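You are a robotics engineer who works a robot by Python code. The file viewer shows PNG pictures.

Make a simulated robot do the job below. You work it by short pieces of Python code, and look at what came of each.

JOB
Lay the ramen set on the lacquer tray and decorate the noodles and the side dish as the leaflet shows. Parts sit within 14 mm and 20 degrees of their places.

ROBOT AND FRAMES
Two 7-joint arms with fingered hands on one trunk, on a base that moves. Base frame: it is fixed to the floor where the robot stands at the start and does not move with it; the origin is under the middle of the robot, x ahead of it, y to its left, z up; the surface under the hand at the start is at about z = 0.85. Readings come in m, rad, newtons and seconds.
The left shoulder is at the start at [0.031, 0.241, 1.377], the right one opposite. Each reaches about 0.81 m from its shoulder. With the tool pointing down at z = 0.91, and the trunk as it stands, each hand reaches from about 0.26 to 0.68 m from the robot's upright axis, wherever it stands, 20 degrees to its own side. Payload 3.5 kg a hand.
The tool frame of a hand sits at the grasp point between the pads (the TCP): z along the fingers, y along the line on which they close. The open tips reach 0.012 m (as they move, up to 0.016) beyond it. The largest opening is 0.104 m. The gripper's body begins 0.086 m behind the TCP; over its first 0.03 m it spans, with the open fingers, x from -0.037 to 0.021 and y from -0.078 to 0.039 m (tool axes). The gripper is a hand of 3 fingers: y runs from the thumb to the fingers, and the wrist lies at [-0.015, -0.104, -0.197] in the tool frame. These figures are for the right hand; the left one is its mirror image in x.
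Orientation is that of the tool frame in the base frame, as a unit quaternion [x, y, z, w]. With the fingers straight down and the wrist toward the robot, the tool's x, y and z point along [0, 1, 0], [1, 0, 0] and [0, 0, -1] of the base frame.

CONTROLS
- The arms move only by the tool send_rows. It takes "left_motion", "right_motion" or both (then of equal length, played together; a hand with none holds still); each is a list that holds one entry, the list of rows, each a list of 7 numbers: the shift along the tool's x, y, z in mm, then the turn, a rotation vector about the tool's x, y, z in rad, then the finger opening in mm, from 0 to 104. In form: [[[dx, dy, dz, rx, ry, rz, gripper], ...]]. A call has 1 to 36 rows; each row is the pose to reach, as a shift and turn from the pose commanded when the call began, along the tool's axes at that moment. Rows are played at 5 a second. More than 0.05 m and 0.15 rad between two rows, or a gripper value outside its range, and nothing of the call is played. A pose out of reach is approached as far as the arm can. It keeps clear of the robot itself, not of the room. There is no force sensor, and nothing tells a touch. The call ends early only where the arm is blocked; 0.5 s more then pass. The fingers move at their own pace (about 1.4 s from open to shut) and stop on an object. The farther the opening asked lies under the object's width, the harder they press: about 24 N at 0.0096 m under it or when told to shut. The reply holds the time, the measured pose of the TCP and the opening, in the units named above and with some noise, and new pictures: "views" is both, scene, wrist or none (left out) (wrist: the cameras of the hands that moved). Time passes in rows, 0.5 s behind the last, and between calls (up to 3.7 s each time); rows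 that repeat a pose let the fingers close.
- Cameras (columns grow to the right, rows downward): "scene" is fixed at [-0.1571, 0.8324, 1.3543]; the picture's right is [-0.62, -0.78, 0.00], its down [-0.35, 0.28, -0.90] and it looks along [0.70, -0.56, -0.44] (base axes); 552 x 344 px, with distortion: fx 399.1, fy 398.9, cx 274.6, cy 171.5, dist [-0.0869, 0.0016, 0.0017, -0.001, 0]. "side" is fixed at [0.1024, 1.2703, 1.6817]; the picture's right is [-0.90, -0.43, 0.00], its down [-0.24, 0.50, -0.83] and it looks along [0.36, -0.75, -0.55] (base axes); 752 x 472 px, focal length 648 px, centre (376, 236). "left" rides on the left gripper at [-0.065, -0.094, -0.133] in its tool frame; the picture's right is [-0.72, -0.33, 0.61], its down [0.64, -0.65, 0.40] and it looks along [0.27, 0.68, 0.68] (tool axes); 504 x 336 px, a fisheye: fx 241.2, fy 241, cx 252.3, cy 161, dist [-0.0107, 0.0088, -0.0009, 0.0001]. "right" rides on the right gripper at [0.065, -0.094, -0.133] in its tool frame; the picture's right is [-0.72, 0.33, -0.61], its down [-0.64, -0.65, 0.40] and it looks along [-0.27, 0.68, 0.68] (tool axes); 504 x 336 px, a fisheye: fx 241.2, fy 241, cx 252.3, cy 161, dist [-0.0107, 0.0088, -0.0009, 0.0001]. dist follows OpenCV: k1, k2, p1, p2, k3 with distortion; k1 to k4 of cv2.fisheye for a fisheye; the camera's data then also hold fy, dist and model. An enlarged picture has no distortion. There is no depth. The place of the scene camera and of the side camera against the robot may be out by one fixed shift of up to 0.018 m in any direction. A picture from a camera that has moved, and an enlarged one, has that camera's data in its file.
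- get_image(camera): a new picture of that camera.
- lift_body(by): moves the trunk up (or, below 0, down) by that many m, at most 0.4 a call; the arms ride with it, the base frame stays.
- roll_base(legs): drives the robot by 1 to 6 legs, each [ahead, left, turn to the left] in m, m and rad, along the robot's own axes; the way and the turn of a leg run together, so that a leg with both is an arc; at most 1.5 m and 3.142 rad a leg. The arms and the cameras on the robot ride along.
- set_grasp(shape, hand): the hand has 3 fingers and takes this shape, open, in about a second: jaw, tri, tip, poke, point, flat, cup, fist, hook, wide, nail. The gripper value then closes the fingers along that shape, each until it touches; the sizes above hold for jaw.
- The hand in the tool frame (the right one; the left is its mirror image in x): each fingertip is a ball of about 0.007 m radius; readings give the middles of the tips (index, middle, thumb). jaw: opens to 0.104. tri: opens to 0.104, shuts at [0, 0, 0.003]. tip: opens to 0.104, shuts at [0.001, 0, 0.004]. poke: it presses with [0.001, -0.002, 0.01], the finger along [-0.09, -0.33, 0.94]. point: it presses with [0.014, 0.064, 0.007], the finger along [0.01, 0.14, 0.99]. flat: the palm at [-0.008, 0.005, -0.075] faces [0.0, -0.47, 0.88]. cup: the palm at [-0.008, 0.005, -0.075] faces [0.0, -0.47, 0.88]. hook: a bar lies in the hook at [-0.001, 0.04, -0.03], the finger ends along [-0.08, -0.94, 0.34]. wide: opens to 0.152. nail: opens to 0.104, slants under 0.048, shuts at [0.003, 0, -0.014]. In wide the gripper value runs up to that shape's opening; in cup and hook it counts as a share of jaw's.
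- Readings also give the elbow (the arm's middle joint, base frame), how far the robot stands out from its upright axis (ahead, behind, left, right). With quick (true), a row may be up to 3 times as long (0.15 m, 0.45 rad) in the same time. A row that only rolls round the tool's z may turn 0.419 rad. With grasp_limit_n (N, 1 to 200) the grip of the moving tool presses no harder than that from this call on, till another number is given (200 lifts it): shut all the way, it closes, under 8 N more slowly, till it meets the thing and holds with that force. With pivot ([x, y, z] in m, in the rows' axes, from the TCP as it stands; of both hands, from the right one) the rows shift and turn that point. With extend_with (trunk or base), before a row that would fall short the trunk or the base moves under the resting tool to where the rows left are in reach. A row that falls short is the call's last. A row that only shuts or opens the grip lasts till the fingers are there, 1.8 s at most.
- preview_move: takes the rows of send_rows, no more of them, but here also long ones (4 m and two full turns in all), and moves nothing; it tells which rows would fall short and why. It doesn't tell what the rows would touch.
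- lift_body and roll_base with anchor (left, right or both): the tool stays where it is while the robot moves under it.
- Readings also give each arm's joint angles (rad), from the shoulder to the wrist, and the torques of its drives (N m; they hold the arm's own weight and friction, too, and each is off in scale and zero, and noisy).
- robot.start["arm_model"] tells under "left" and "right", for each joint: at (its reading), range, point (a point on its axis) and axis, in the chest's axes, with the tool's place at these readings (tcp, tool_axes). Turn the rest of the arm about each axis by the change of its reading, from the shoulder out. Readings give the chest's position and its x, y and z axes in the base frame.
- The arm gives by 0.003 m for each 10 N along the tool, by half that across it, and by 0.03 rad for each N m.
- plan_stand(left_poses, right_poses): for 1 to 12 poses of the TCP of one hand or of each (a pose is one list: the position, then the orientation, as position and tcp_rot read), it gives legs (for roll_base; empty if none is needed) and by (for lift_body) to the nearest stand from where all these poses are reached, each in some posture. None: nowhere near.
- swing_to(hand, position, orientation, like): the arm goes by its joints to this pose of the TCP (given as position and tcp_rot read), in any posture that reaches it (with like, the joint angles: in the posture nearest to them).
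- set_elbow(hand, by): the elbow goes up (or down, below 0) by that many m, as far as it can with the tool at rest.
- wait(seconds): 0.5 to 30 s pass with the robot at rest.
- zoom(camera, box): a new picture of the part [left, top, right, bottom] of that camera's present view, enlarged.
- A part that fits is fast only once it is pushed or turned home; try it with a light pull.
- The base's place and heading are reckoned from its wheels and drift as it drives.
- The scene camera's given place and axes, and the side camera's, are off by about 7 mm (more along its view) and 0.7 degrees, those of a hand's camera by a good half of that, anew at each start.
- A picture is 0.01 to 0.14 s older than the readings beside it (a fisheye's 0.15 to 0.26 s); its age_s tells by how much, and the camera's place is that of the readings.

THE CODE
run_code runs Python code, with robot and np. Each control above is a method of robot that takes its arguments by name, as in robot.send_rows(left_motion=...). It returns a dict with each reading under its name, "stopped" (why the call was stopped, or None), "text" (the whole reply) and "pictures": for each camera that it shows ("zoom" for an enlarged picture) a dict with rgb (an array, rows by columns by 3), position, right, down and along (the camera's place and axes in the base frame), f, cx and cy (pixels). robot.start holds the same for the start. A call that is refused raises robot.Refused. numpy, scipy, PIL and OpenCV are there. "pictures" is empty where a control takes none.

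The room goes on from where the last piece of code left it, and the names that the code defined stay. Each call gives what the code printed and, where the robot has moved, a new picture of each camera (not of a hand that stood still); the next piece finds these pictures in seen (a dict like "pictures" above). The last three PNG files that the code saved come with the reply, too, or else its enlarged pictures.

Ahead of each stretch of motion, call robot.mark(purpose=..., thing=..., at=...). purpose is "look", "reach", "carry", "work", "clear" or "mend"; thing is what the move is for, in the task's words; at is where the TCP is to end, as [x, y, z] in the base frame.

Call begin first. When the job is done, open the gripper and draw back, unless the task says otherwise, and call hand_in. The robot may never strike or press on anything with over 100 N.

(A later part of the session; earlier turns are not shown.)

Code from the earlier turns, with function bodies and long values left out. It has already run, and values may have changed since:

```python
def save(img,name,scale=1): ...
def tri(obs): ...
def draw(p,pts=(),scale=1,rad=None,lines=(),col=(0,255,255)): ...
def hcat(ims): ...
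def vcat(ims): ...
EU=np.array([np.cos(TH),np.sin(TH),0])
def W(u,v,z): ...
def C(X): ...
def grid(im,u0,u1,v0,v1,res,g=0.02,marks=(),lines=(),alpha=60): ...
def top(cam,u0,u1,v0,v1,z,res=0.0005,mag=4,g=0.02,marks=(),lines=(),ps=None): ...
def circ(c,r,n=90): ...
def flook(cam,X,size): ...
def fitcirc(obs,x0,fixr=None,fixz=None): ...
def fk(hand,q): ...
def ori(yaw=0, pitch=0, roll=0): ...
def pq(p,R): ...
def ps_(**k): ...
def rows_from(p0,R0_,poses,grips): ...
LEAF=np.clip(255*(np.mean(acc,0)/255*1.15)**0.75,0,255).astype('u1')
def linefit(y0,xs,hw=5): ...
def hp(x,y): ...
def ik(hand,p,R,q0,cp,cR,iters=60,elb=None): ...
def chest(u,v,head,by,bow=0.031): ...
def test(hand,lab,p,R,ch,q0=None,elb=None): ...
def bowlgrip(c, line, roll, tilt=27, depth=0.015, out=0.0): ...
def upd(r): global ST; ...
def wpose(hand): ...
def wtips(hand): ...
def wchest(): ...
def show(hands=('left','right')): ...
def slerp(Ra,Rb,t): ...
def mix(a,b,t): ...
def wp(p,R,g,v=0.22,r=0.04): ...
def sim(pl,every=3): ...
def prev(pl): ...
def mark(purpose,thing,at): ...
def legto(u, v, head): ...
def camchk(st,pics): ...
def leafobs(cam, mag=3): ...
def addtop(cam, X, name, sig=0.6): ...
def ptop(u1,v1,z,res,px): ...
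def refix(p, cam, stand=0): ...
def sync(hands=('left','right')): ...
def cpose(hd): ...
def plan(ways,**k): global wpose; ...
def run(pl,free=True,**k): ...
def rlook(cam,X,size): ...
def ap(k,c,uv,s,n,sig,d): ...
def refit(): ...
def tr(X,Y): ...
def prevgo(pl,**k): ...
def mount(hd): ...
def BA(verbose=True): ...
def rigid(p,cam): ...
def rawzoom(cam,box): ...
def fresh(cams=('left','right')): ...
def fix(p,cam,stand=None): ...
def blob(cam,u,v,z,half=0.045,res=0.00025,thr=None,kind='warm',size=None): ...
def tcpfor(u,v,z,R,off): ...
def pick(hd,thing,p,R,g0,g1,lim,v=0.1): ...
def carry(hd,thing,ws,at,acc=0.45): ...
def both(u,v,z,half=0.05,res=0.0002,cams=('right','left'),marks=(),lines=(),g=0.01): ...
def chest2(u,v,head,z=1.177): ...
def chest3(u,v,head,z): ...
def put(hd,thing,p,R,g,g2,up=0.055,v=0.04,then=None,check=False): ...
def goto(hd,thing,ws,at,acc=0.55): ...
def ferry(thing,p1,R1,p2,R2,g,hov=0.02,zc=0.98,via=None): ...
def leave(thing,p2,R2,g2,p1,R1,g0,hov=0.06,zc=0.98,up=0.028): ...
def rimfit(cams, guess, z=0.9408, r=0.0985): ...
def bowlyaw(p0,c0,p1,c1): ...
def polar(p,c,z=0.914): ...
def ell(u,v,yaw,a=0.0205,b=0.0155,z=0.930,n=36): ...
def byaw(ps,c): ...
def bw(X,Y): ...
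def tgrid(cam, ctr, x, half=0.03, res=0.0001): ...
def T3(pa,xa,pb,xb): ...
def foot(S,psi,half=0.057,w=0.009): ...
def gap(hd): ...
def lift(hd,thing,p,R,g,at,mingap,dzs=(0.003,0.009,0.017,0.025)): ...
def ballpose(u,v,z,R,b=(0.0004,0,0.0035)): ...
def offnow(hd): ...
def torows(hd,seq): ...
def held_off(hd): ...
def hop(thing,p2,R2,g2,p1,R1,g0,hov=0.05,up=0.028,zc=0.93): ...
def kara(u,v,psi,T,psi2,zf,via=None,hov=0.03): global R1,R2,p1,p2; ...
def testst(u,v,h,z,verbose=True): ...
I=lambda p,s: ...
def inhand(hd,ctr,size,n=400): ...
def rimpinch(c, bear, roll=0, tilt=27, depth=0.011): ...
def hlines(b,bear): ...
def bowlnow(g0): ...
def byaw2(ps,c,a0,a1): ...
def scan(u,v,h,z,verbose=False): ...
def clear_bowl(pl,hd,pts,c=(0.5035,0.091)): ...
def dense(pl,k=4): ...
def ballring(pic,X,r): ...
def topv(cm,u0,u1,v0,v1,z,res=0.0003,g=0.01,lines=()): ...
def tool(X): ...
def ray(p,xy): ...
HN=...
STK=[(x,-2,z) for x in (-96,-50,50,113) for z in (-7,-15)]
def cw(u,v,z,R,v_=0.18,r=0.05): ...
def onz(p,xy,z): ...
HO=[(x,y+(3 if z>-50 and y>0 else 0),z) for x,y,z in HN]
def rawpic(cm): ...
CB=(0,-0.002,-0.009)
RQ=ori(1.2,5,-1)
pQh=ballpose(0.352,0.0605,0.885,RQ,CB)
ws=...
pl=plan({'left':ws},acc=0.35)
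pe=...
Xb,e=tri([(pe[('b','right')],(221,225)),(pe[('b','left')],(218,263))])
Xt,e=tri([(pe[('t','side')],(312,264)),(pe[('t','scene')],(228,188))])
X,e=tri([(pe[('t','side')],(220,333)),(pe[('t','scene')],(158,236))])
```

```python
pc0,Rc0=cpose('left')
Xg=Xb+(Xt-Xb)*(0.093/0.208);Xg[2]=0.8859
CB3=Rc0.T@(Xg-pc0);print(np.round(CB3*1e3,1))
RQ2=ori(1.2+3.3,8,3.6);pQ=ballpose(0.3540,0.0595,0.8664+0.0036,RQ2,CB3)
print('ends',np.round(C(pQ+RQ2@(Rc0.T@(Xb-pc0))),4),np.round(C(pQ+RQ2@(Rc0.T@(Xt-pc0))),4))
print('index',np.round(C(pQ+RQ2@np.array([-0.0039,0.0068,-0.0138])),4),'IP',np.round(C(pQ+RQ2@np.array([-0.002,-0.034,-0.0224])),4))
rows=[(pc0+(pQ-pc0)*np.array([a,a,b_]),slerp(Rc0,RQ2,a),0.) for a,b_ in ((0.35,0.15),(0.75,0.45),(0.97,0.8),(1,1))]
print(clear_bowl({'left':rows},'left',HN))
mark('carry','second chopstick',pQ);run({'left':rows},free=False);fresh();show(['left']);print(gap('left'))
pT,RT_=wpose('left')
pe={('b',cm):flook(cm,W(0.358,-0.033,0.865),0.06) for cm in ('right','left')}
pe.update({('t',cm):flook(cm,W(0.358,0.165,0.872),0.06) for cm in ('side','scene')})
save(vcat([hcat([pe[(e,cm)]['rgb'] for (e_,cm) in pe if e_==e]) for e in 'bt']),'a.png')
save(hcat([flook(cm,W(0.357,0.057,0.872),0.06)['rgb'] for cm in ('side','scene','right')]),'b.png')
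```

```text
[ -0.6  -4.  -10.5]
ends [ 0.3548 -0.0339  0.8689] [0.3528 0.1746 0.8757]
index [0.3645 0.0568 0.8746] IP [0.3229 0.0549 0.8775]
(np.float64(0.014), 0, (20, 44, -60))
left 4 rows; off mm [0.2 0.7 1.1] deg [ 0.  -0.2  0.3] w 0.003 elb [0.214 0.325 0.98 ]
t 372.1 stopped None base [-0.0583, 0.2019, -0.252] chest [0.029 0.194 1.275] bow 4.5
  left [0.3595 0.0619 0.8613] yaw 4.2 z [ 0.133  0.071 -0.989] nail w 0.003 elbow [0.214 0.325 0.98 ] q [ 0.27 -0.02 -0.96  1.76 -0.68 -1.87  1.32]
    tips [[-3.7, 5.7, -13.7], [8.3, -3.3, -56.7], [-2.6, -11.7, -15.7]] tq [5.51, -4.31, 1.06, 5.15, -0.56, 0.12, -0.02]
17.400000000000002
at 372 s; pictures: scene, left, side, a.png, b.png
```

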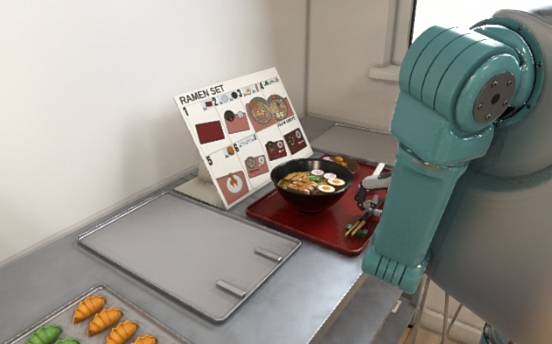

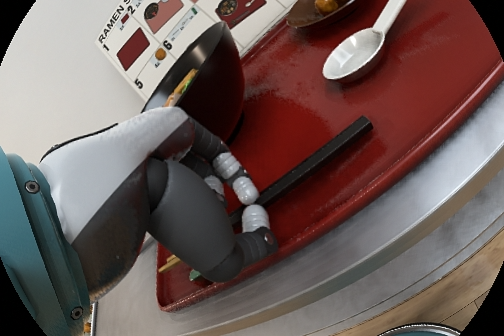

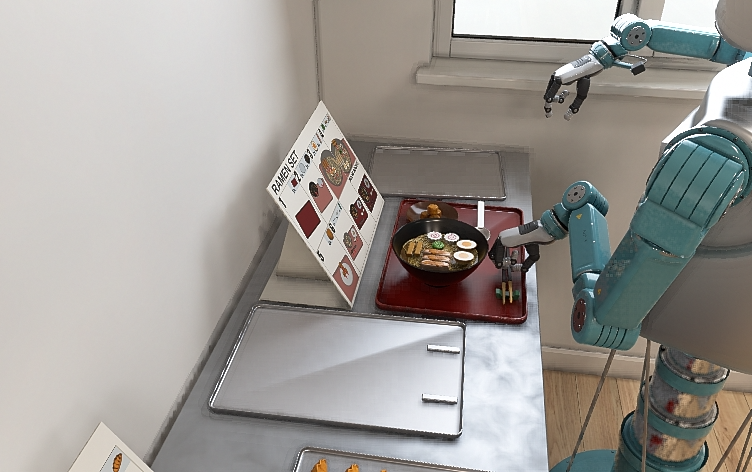

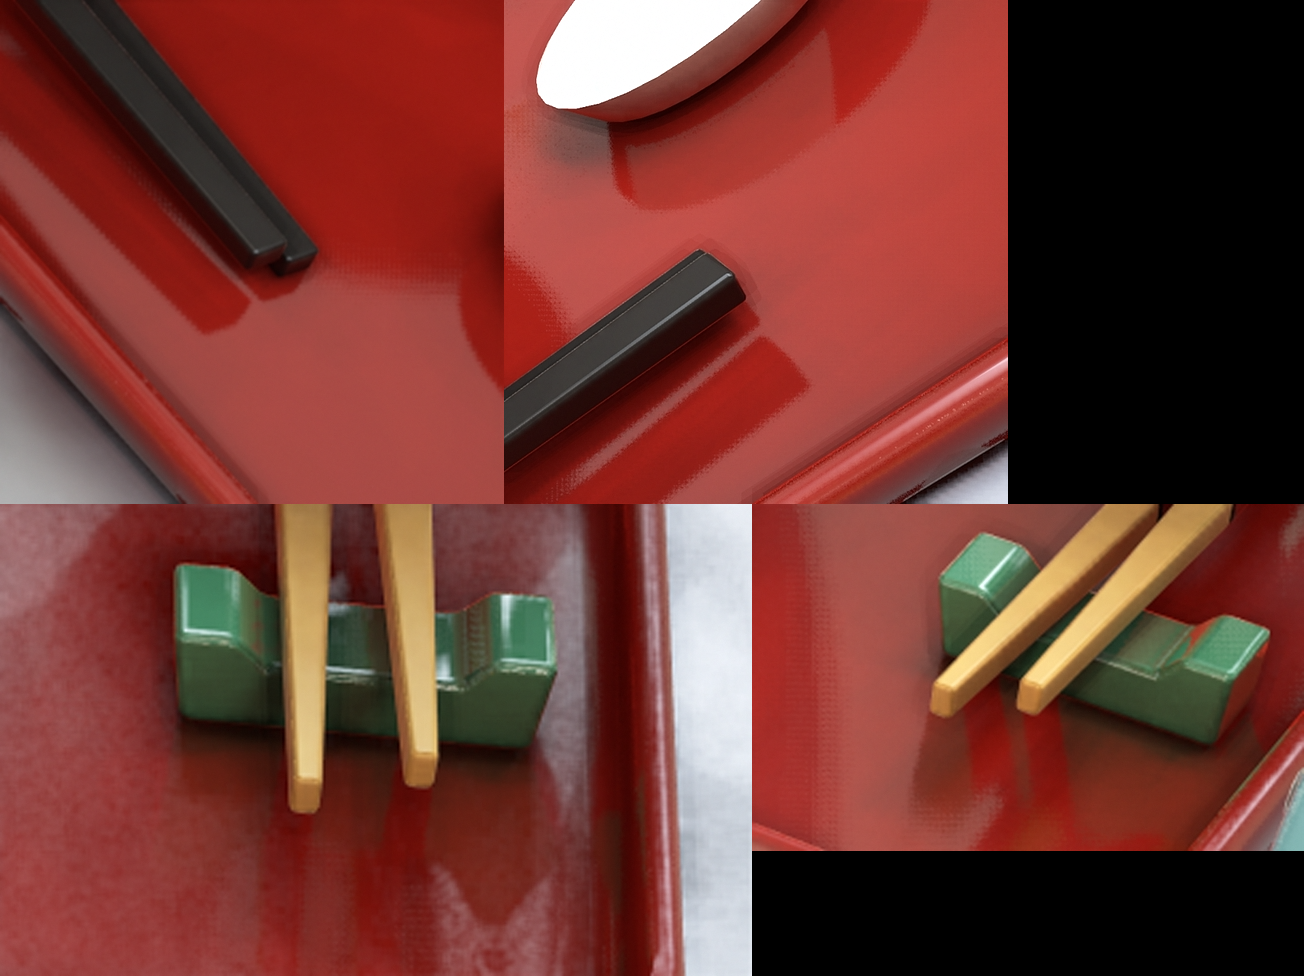

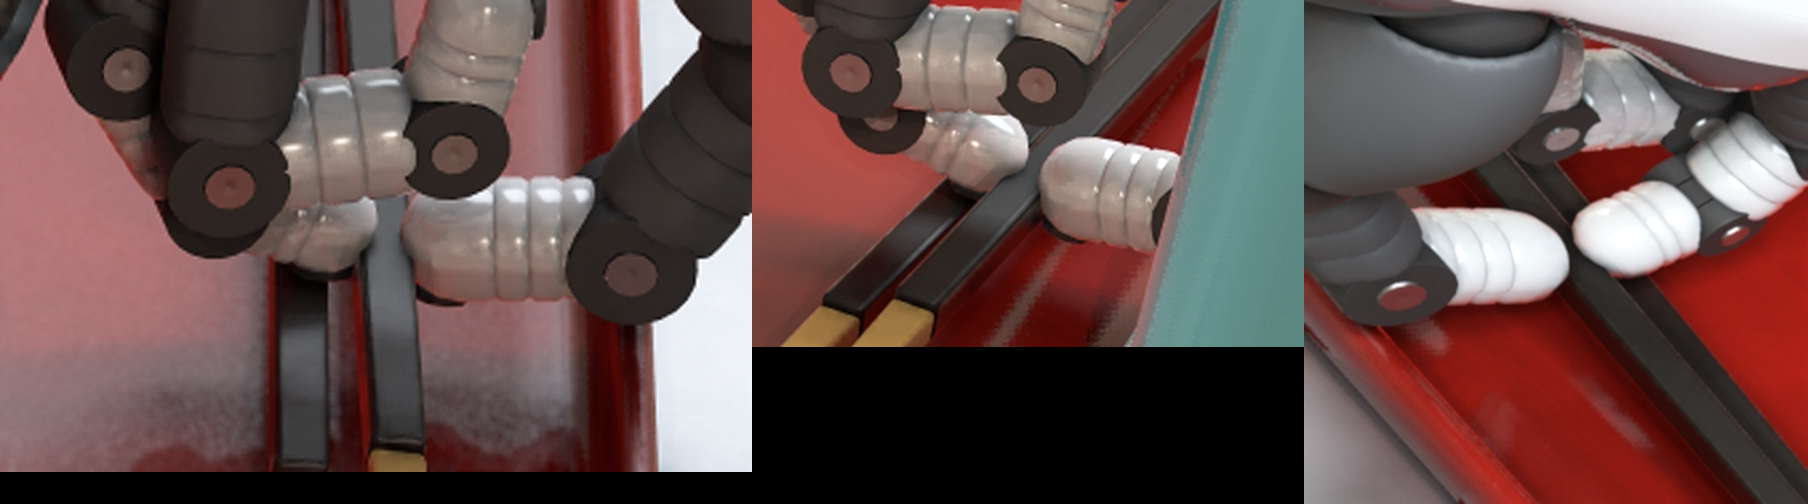

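```python
Ru=ori(3,10,2);pu=pQ+[0,0,0.020]-0.002*EU
rows=[(pQ,RQ2,13.),(pQ+[0,0,0.004],slerp(RQ2,Ru,0.3),13.),(pQ+[0,0,0.011],slerp(RQ2,Ru,0.7),13.),(pu,Ru,13.)]
print([clear_bowl({'left':[r_]},'left',HO)[0] for r_ in rows])
mark('clear','second chopstick',pu);run({'left':rows},free=False);fresh();show(['left'])
save(hcat([flook(cm,W(0.365,0.08,0.865),0.24)['rgb'] for cm in ('side','scene','right')]),'a.png')
```

```text
[np.float64(0.015), np.float64(0.015), np.float64(0.015), np.float64(0.012)]
left 4 rows; off mm [1.4 0.1 0.7] deg [-0.1  0.1  0.1] w 0.0129 elb [0.216 0.332 0.981]
t 373.9 stopped None base [-0.0583, 0.2019, -0.252] chest [0.028 0.194 1.275] bow 4.5
  left [0.3587 0.0612 0.8809] yaw 2.9 z [ 0.172  0.046 -0.984] nail w 0.0129 elbow [0.216 0.332 0.981] q [ 0.27 -0.01 -0.99  1.84 -0.71 -1.89  1.3 ]
    tips [[-3.3, 13.5, -13.8], [8.5, -3.8, -47.9], [-4.1, -14.4, -14.9]] tq [5.98, -4.53, 1.12, 5.0, -0.67, 0.13, -0.03]
at 374 s; pictures: scene, left, side, a.png
```

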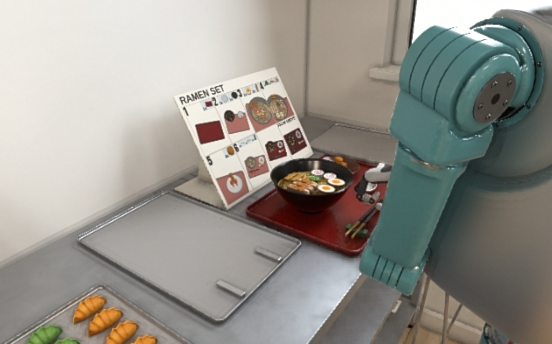

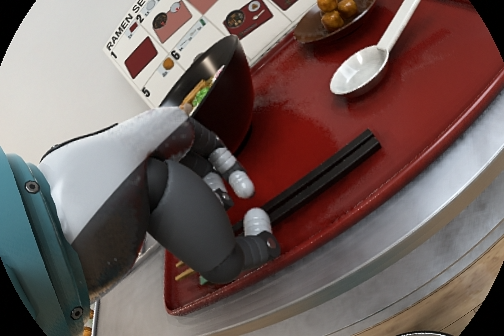

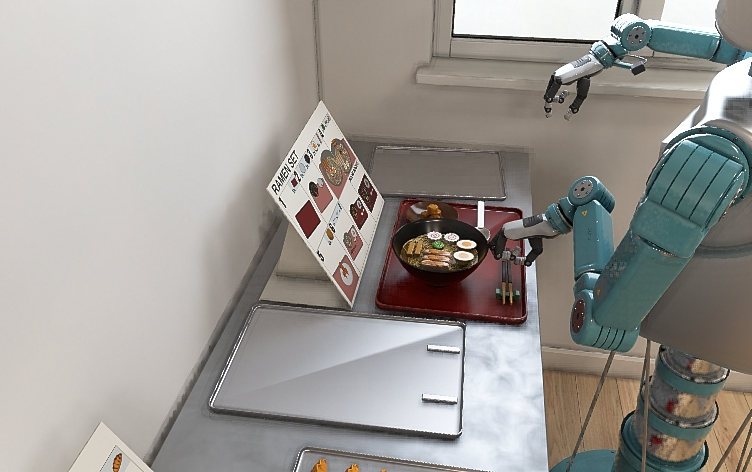

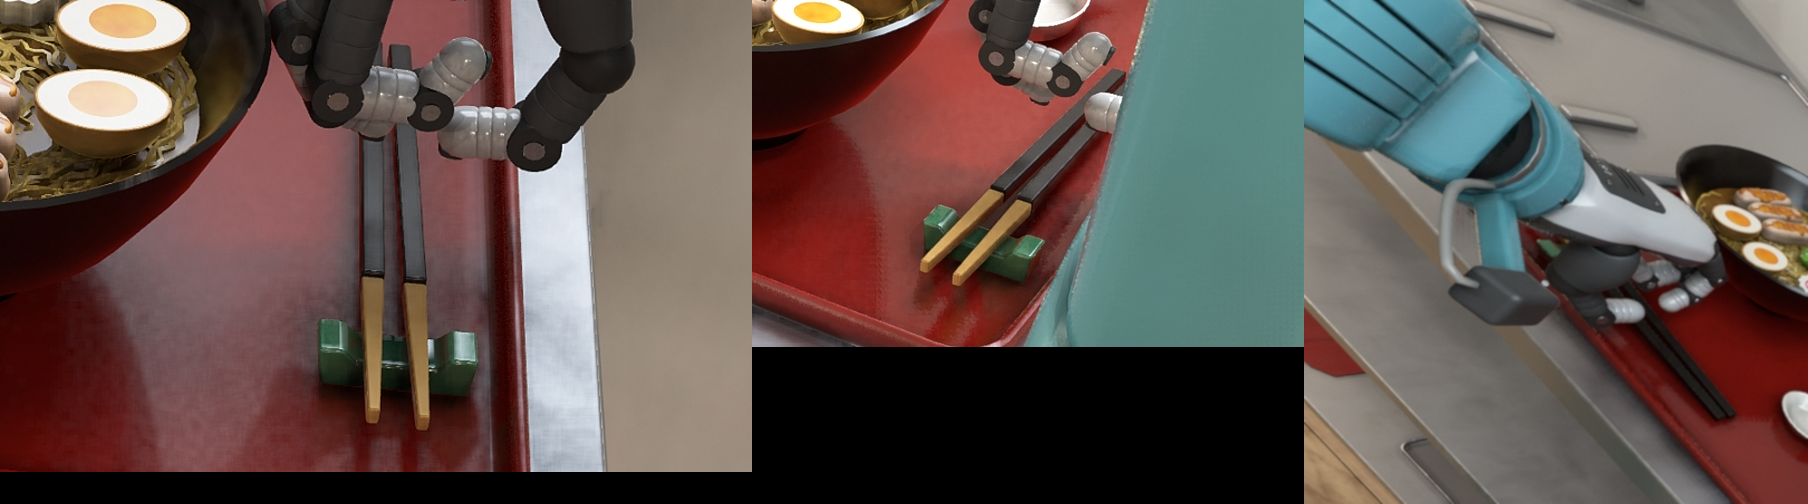

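```python
pE=W(0.48,0.39,0.98);RE=ori(-50,3,0)
ws=[wp(W(0.349,0.125,0.893),ori(-6,11,2),13,r=0.04),wp(W(0.387,0.225,0.91),ori(-32,4,1),20,r=0.05),wp(pE,RE,60)]
pl=plan({'left':ws},acc=0.5)
print(clear_bowl(dense(pl),'left',HO))
if prev(pl):
    sim(pl);mark('clear','second chopstick',pE);run(pl);fresh();show()
    save(hcat([flook(cm,W(0.47,0.01,0.88),0.42)['rgb'] for cm in ('side','right')]),'a.png')
    save(flook('scene',W(0.47,0.01,0.88),0.36)['rgb'],'b.png')
```

```text
(np.float64(0.012), 4, (20, 49, -45))
12 rows: left hand would fall short: row 7, 8, 9, 10, 11, 12 (row 7: joint 4 at its end (1 is at the shoulder); short by 0.042 m and 0.087 rad; another posture of the arm reaches the last pose; with extend_with the robot looks for a place from which the rows are in reach)
at 374 s; pictures: scene, side
```

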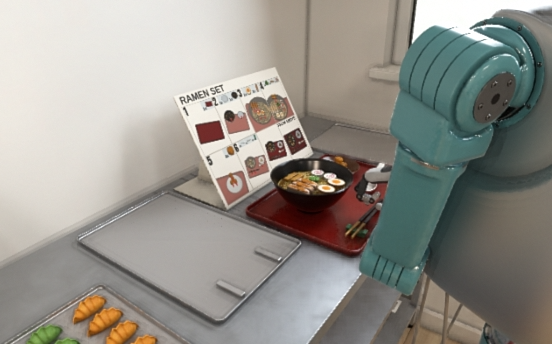

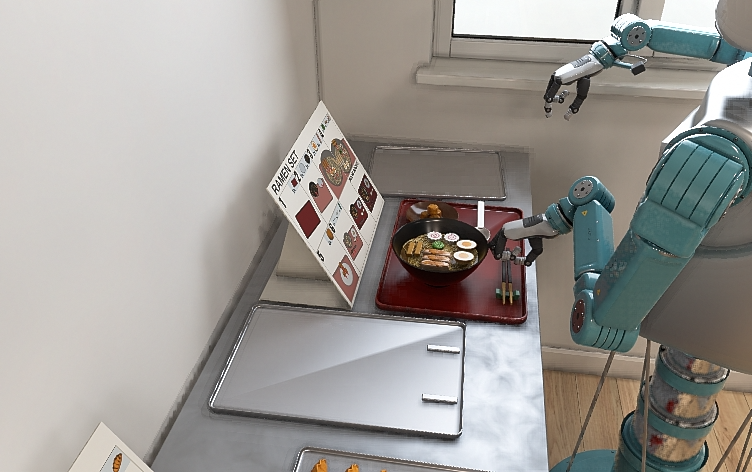

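```python
pE=W(0.50,0.42,0.97);RE=ori(-55,2,0)
ws=[wp(W(0.349,0.128,0.889),ori(-8,11,2),13,r=0.04),wp(W(0.388,0.22,0.897),ori(-33,4,1),15,r=0.05),wp(W(0.46,0.32,0.915),ori(-48,2,0),35,r=0.06),wp(pE,RE,70)]
pl=plan({'left':ws},acc=0.5)
print(clear_bowl(dense(pl),'left',HO))
if prev(pl):
    sim(pl);mark('clear','second chopstick',pE);run(pl);fresh();show()
    save(hcat([flook(cm,W(0.47,0.01,0.88),0.42)['rgb'] for cm in ('side','right')]),'a.png')
    save(flook('left',W(0.47,0.01,0.88),0.36)['rgb'],'b.png')
```

```text
(np.float64(0.012), 0, (20, 49, -45))
13 rows: every row is in reach
left 2 [0.354 0.136 0.889] g13 err 0.000 0.00 q [ 0.15  0.32 -1.    2.22 -0.6  -1.8   1.17] elb [0.23 0.43 0.98] wr [0.22 0.17 1.07]
left 5 [0.39  0.218 0.898] g16 err 0.000 0.00 q [ 0.07  0.86 -0.76  2.47 -0.06 -1.4   1.06] elb [0.29 0.57 1.06] wr [0.29 0.29 1.09]
left 8 [0.456 0.32  0.919] g37 err 0.000 0.00 q [-0.12  1.61 -0.54  2.35  0.29 -0.6   1.16] elb [0.34 0.64 1.26] wr [0.39 0.41 1.11]
left 11 [0.496 0.411 0.965] g67 err 0.000 0.00 q [ 0.16  1.99 -0.9   2.17  0.03  0.01  1.46] elb [0.32 0.63 1.38] wr [0.44 0.51 1.16]
left 12 [0.5  0.42 0.97] g70 err 0.000 0.00 q [ 0.19  2.01 -0.93  2.14  0.03  0.06  1.46] elb [0.31 0.63 1.38] wr [0.45 0.52 1.16]
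left 13 rows; off mm [2.1 1.5 1. ] deg [0.  0.2 0. ] w 0.0676 elb [0.313 0.633 1.383]
t 377.0 stopped None base [-0.0583, 0.2019, -0.252] chest [0.027 0.194 1.276] bow 4.5
  left [0.5021 0.4215 0.971 ] yaw -55.0 z [ 0.023 -0.027 -0.999] nail w 0.0676 elbow [0.313 0.633 1.383] q [ 0.18  2.   -0.93  2.13  0.03  0.07  1.46]
    tips [[0.1, 41.3, 2.8], [8.5, -3.8, -47.9], [0.3, -42.5, 0.6]] tq [3.1, 11.37, 4.48, 0.31, 0.12, 0.03, 0.01]
  right [ 0.2691 -0.2401  1.1001] yaw 14.8 z [ 0.167  0.044 -0.985] tip w 0.0302 elbow [-0.132 -0.322  1.237] q [ 1.12  1.3  -0.96  2.09  1.54 -0.91 -0.06]
    tips [[0.0, 20.8, 4.1], [-9.5, -3.0, -47.1], [0.2, -22.7, 3.6]] tq [8.36, 3.79, 5.41, -0.05, 0.05, 0.75, 0.25]
at 377 s; pictures: scene, left, side, a.png, b.png
```

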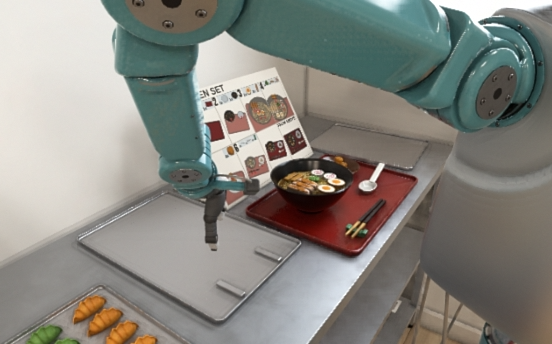

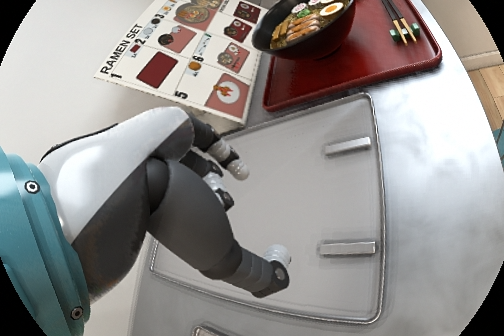

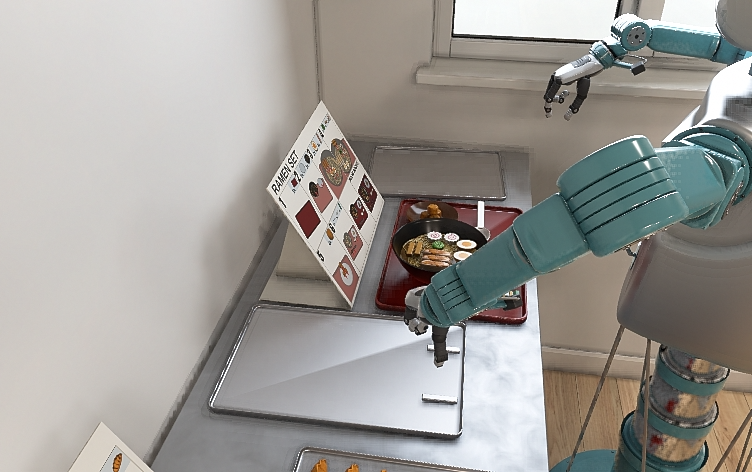

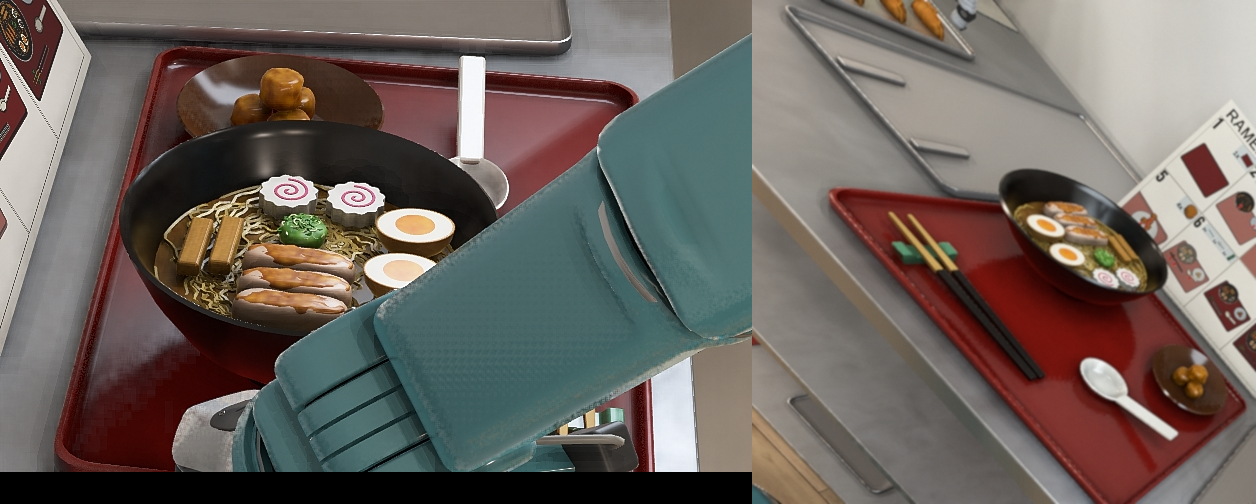

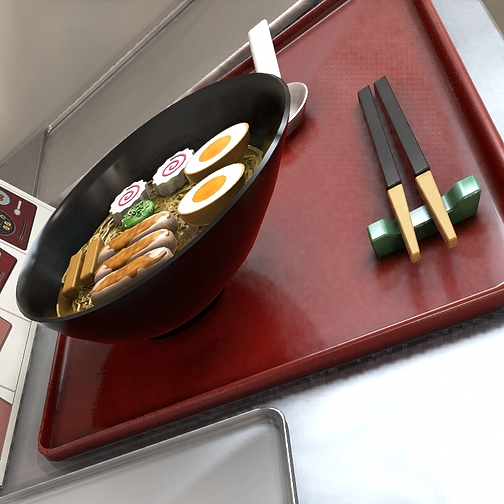

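```python
print(LEAF.shape)
save(LEAF,'a.png')
ims=[topv('right',0.31,0.63,-0.215,0.225,z_,0.0005,0.02) for z_ in (0.864,)]+[topv('scene',0.31,0.63,-0.215,0.225,0.864,0.0005,0.02)]
save(hcat(ims),'b.png')
ps,c=bowlnow((0.504,0.091));print(c,byaw2(ps,c[0],0,360))
print(rimfit([flook(cm,W(0.504,0.091,0.93),0.27) for cm in ('scene','right')],(0.504,0.091)))
```

```text
(1115, 1486, 3)
(array([0.50359992, 0.09099058]), 38, np.float64(0.52)) [[25.9, -2.0, 0.0, -2.0], [24.9, -1.0, 1.0, -3.0], [24.8, -1.0, 0.0, -2.5], [20.9, -2.0, 1.0, -2.5]]
(array([0.50356781, 0.09088122]), 80, np.float64(0.57))
at 377 s; pictures: a.png, b.png
```

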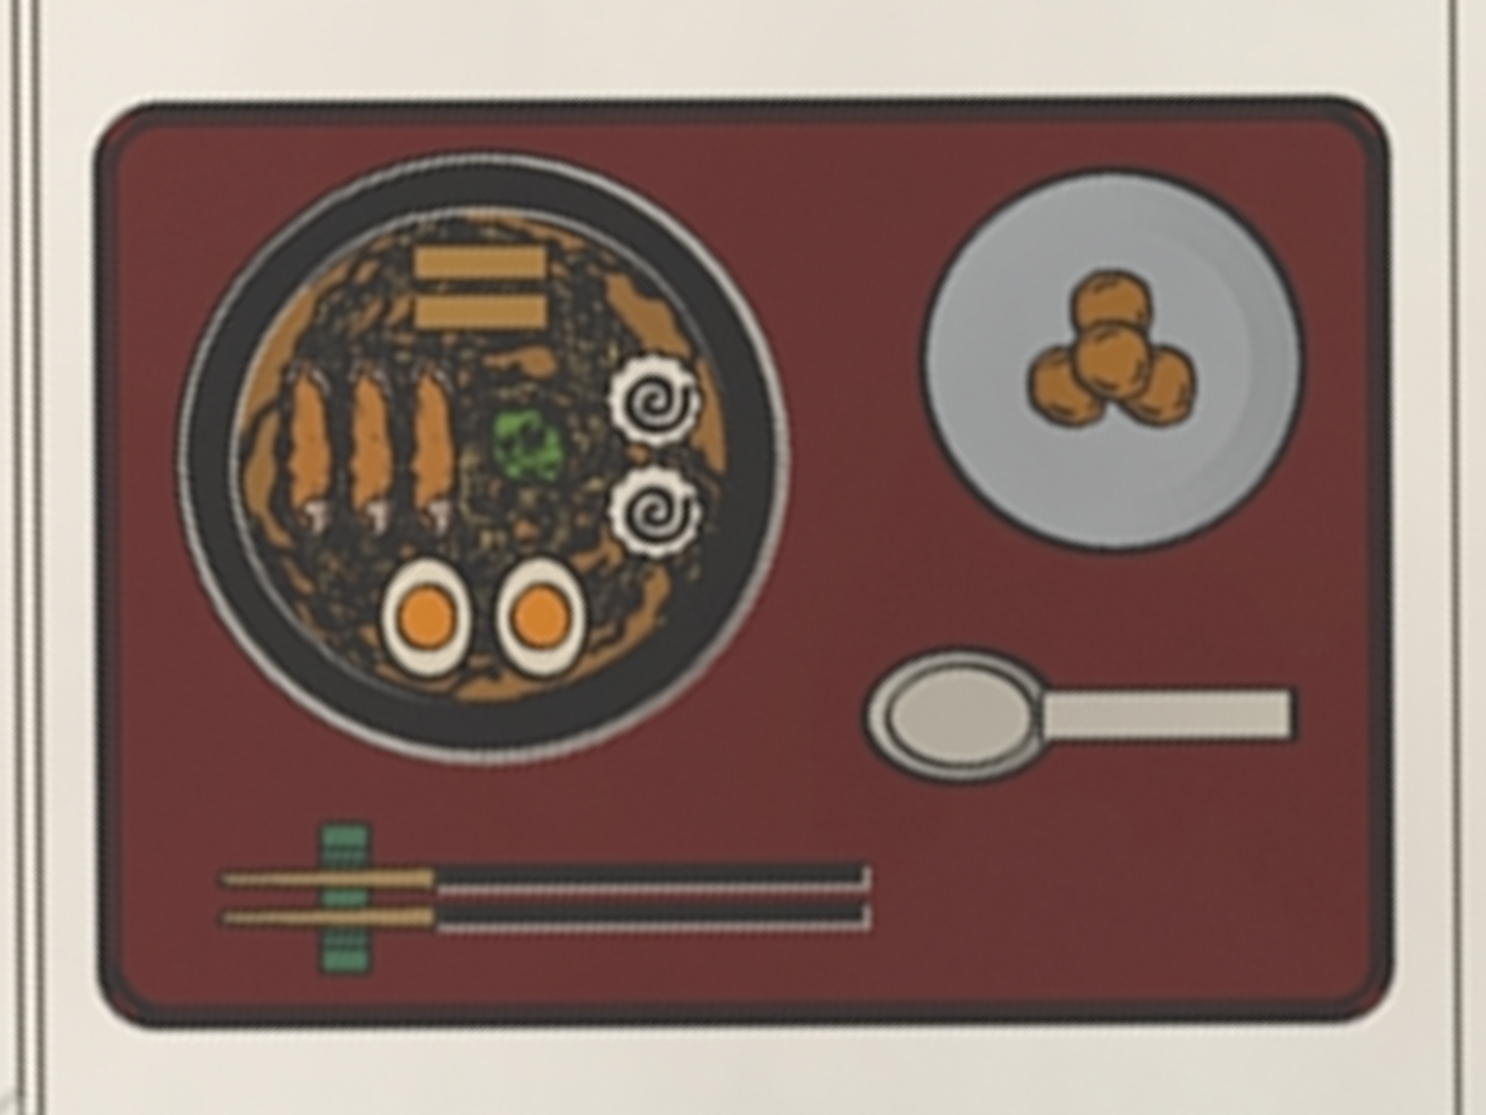

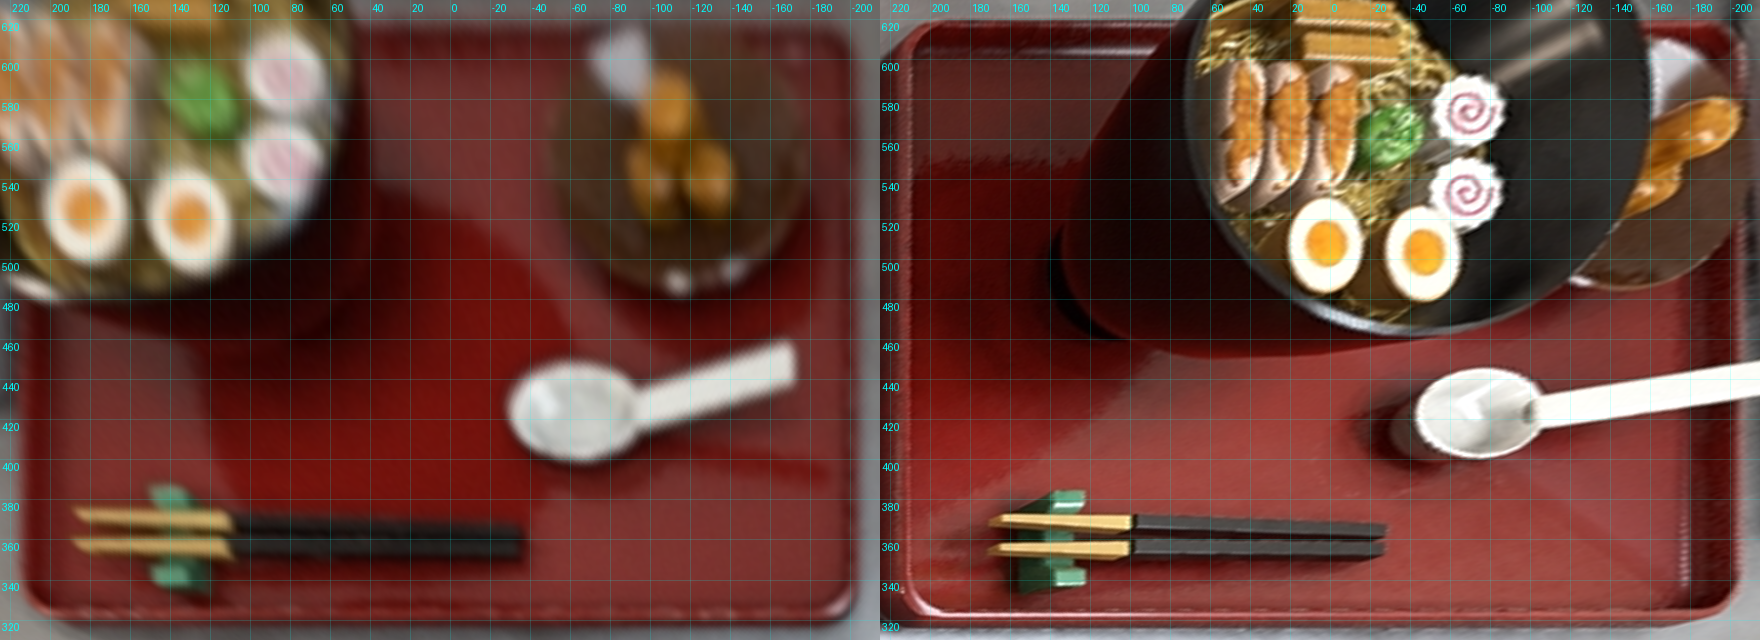

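```python
TG={'egg1':(0.4528,0.1088,0.928),'egg2':(0.4528,0.0718,0.928),'nar1':(0.5222,0.035,0.922),'nar2':(0.4869,0.035,0.922),'men1':(0.5672,0.0913,0.921),'men2':(0.5517,0.0913,0.921),'scal':(0.5076,0.076,0.922),'ch1':(0.5066,0.1477,0.928),'ch2':(0.5066,0.1276,0.928),'ch3':(0.5066,0.1075,0.928)}
pv={cm:flook(cm,W(0.505,0.088,0.925),0.15) for cm in ('side','scene','right')}
save(hcat([draw(pv[cm],[W(*t) for t in TG.values()],1) for cm in pv]),'a.png')
KG=[W(0.5358+0.0165,-0.1136,0.876),W(0.5358-0.0085,-0.1136+0.014,0.876),W(0.5358-0.0085,-0.1136-0.014,0.876),W(0.5358,-0.1136,0.895)]
pd_={cm:flook(cm,W(0.5358,-0.1136,0.878),0.14) for cm in ('side','right')}
ring=[W(0.5358+0.062*np.cos(a),-0.1136+0.062*np.sin(a),0.873) for a in np.linspace(0,2*np.pi,49)]
save(hcat([draw(pd_[cm],KG,1,lines=[[ring[i],ring[i+1]] for i in range(48)]) for cm in pd_]),'b.png')
```

```text
at 377 s; pictures: a.png, b.png
```

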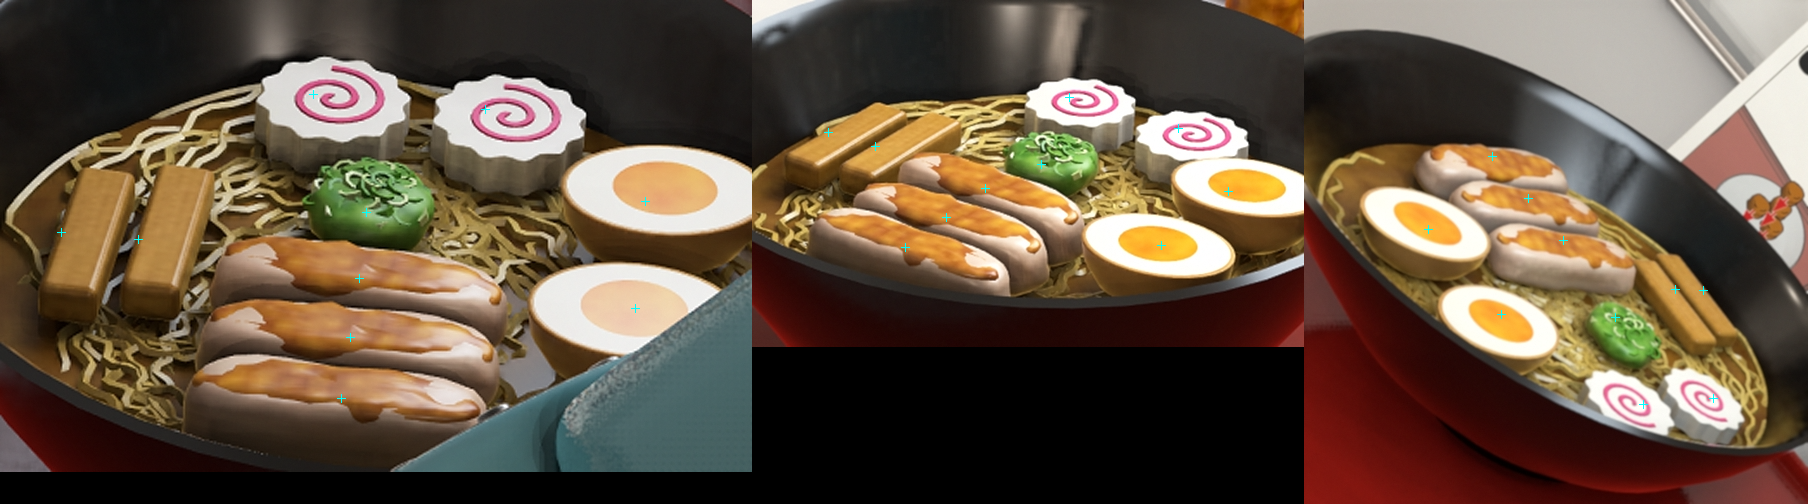

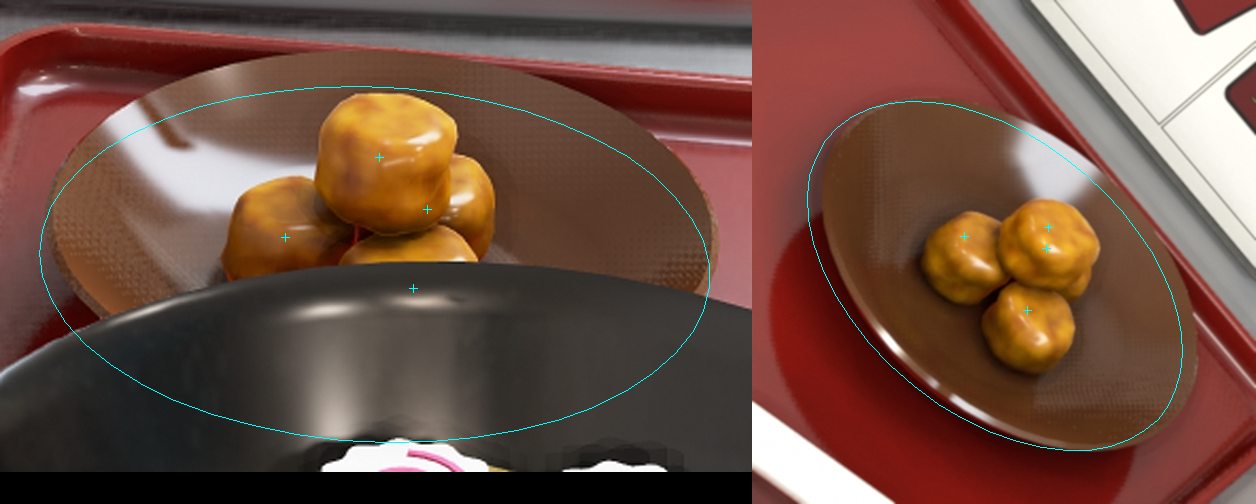

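```python
PX={'egg1':((633,309),(1158-752,244),(1425-1304,227)),'egg2':((665,189),(1246-752,186),(1500-1304,319)),'nar1':((335,96),(1082-752,101),(1702-1304,399)),'nar2':((511,114),(1194-752,133),(1628-1304,404)),
'men1':((92,228),(846-752,130),(1696-1304,292)),'men2':((172,226),(900-752,140),(1673-1304,302)),'scal':((371,190),(1050-752,153),(1626-1304,329)),'ch1':((338,392),(908-752,238),(1492-1304,162)),'ch2':((352,330),(948-752,212),(1528-1304,202)),'ch3':((360,270),(990-752,185),(1564-1304,246))}
for k,v in PX.items():
    X,e=tri(list(zip(pv.values(),v)));d=(C(X)[:2]-np.array(TG[k][:2]))*1e3;print(k,np.round(d,1),'%.1f mm'%np.hypot(*d),'z %.3f'%C(X)[2],e)
for nm,a,b_,t in (('top',(387,163),(1049-752,245),(0.5358,-0.1136)),('right',(440,208),(1028-752,327),(0.5273,-0.1276))):
    X,e=tri([(pd_['side'],a),(pd_['right'],b_)]);print(nm,np.round((C(X)[:2]-t)*1e3,1),'z %.3f'%C(X)[2],e)
```

```text
egg1 [0.2 1.1] 1.1 mm z 0.928 [0.2 0.5 0.7]
egg2 [-3.6 -3.2] 4.8 mm z 0.929 [0.1 0.1 0.2]
nar1 [-4.7  0.4] 4.8 mm z 0.922 [0.4 0.4 0.8]
nar2 [-5.5  1. ] 5.6 mm z 0.922 [0.2 0.6 0.8]
men1 [-5.5 -1.4] 5.6 mm z 0.922 [0.5 0.9 0.5]
men2 [-5.5 -5.8] 7.9 mm z 0.921 [0.5 1.4 1. ]
scal [ 0.1 -6.2] 6.2 mm z 0.923 [0.5 0.6 0.4]
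ch1 [ 0.1 -2. ] 2.0 mm z 0.928 [0.6 1.6 1.8]
ch2 [-0.3 -1.5] 1.5 mm z 0.928 [0.4 0.9 1.1]
ch3 [-0.3 -2.2] 2.2 mm z 0.928 [0.7 0.5 1.1]
top [-1.1 -3.8] z 0.892 [0.2 0.2]
right [-2.2 -3.8] z 0.874 [0.1 0.1]
at 377 s; pictures: none, as the robot has not moved
```

Request:
hand_in()

```text
Handed in.
```

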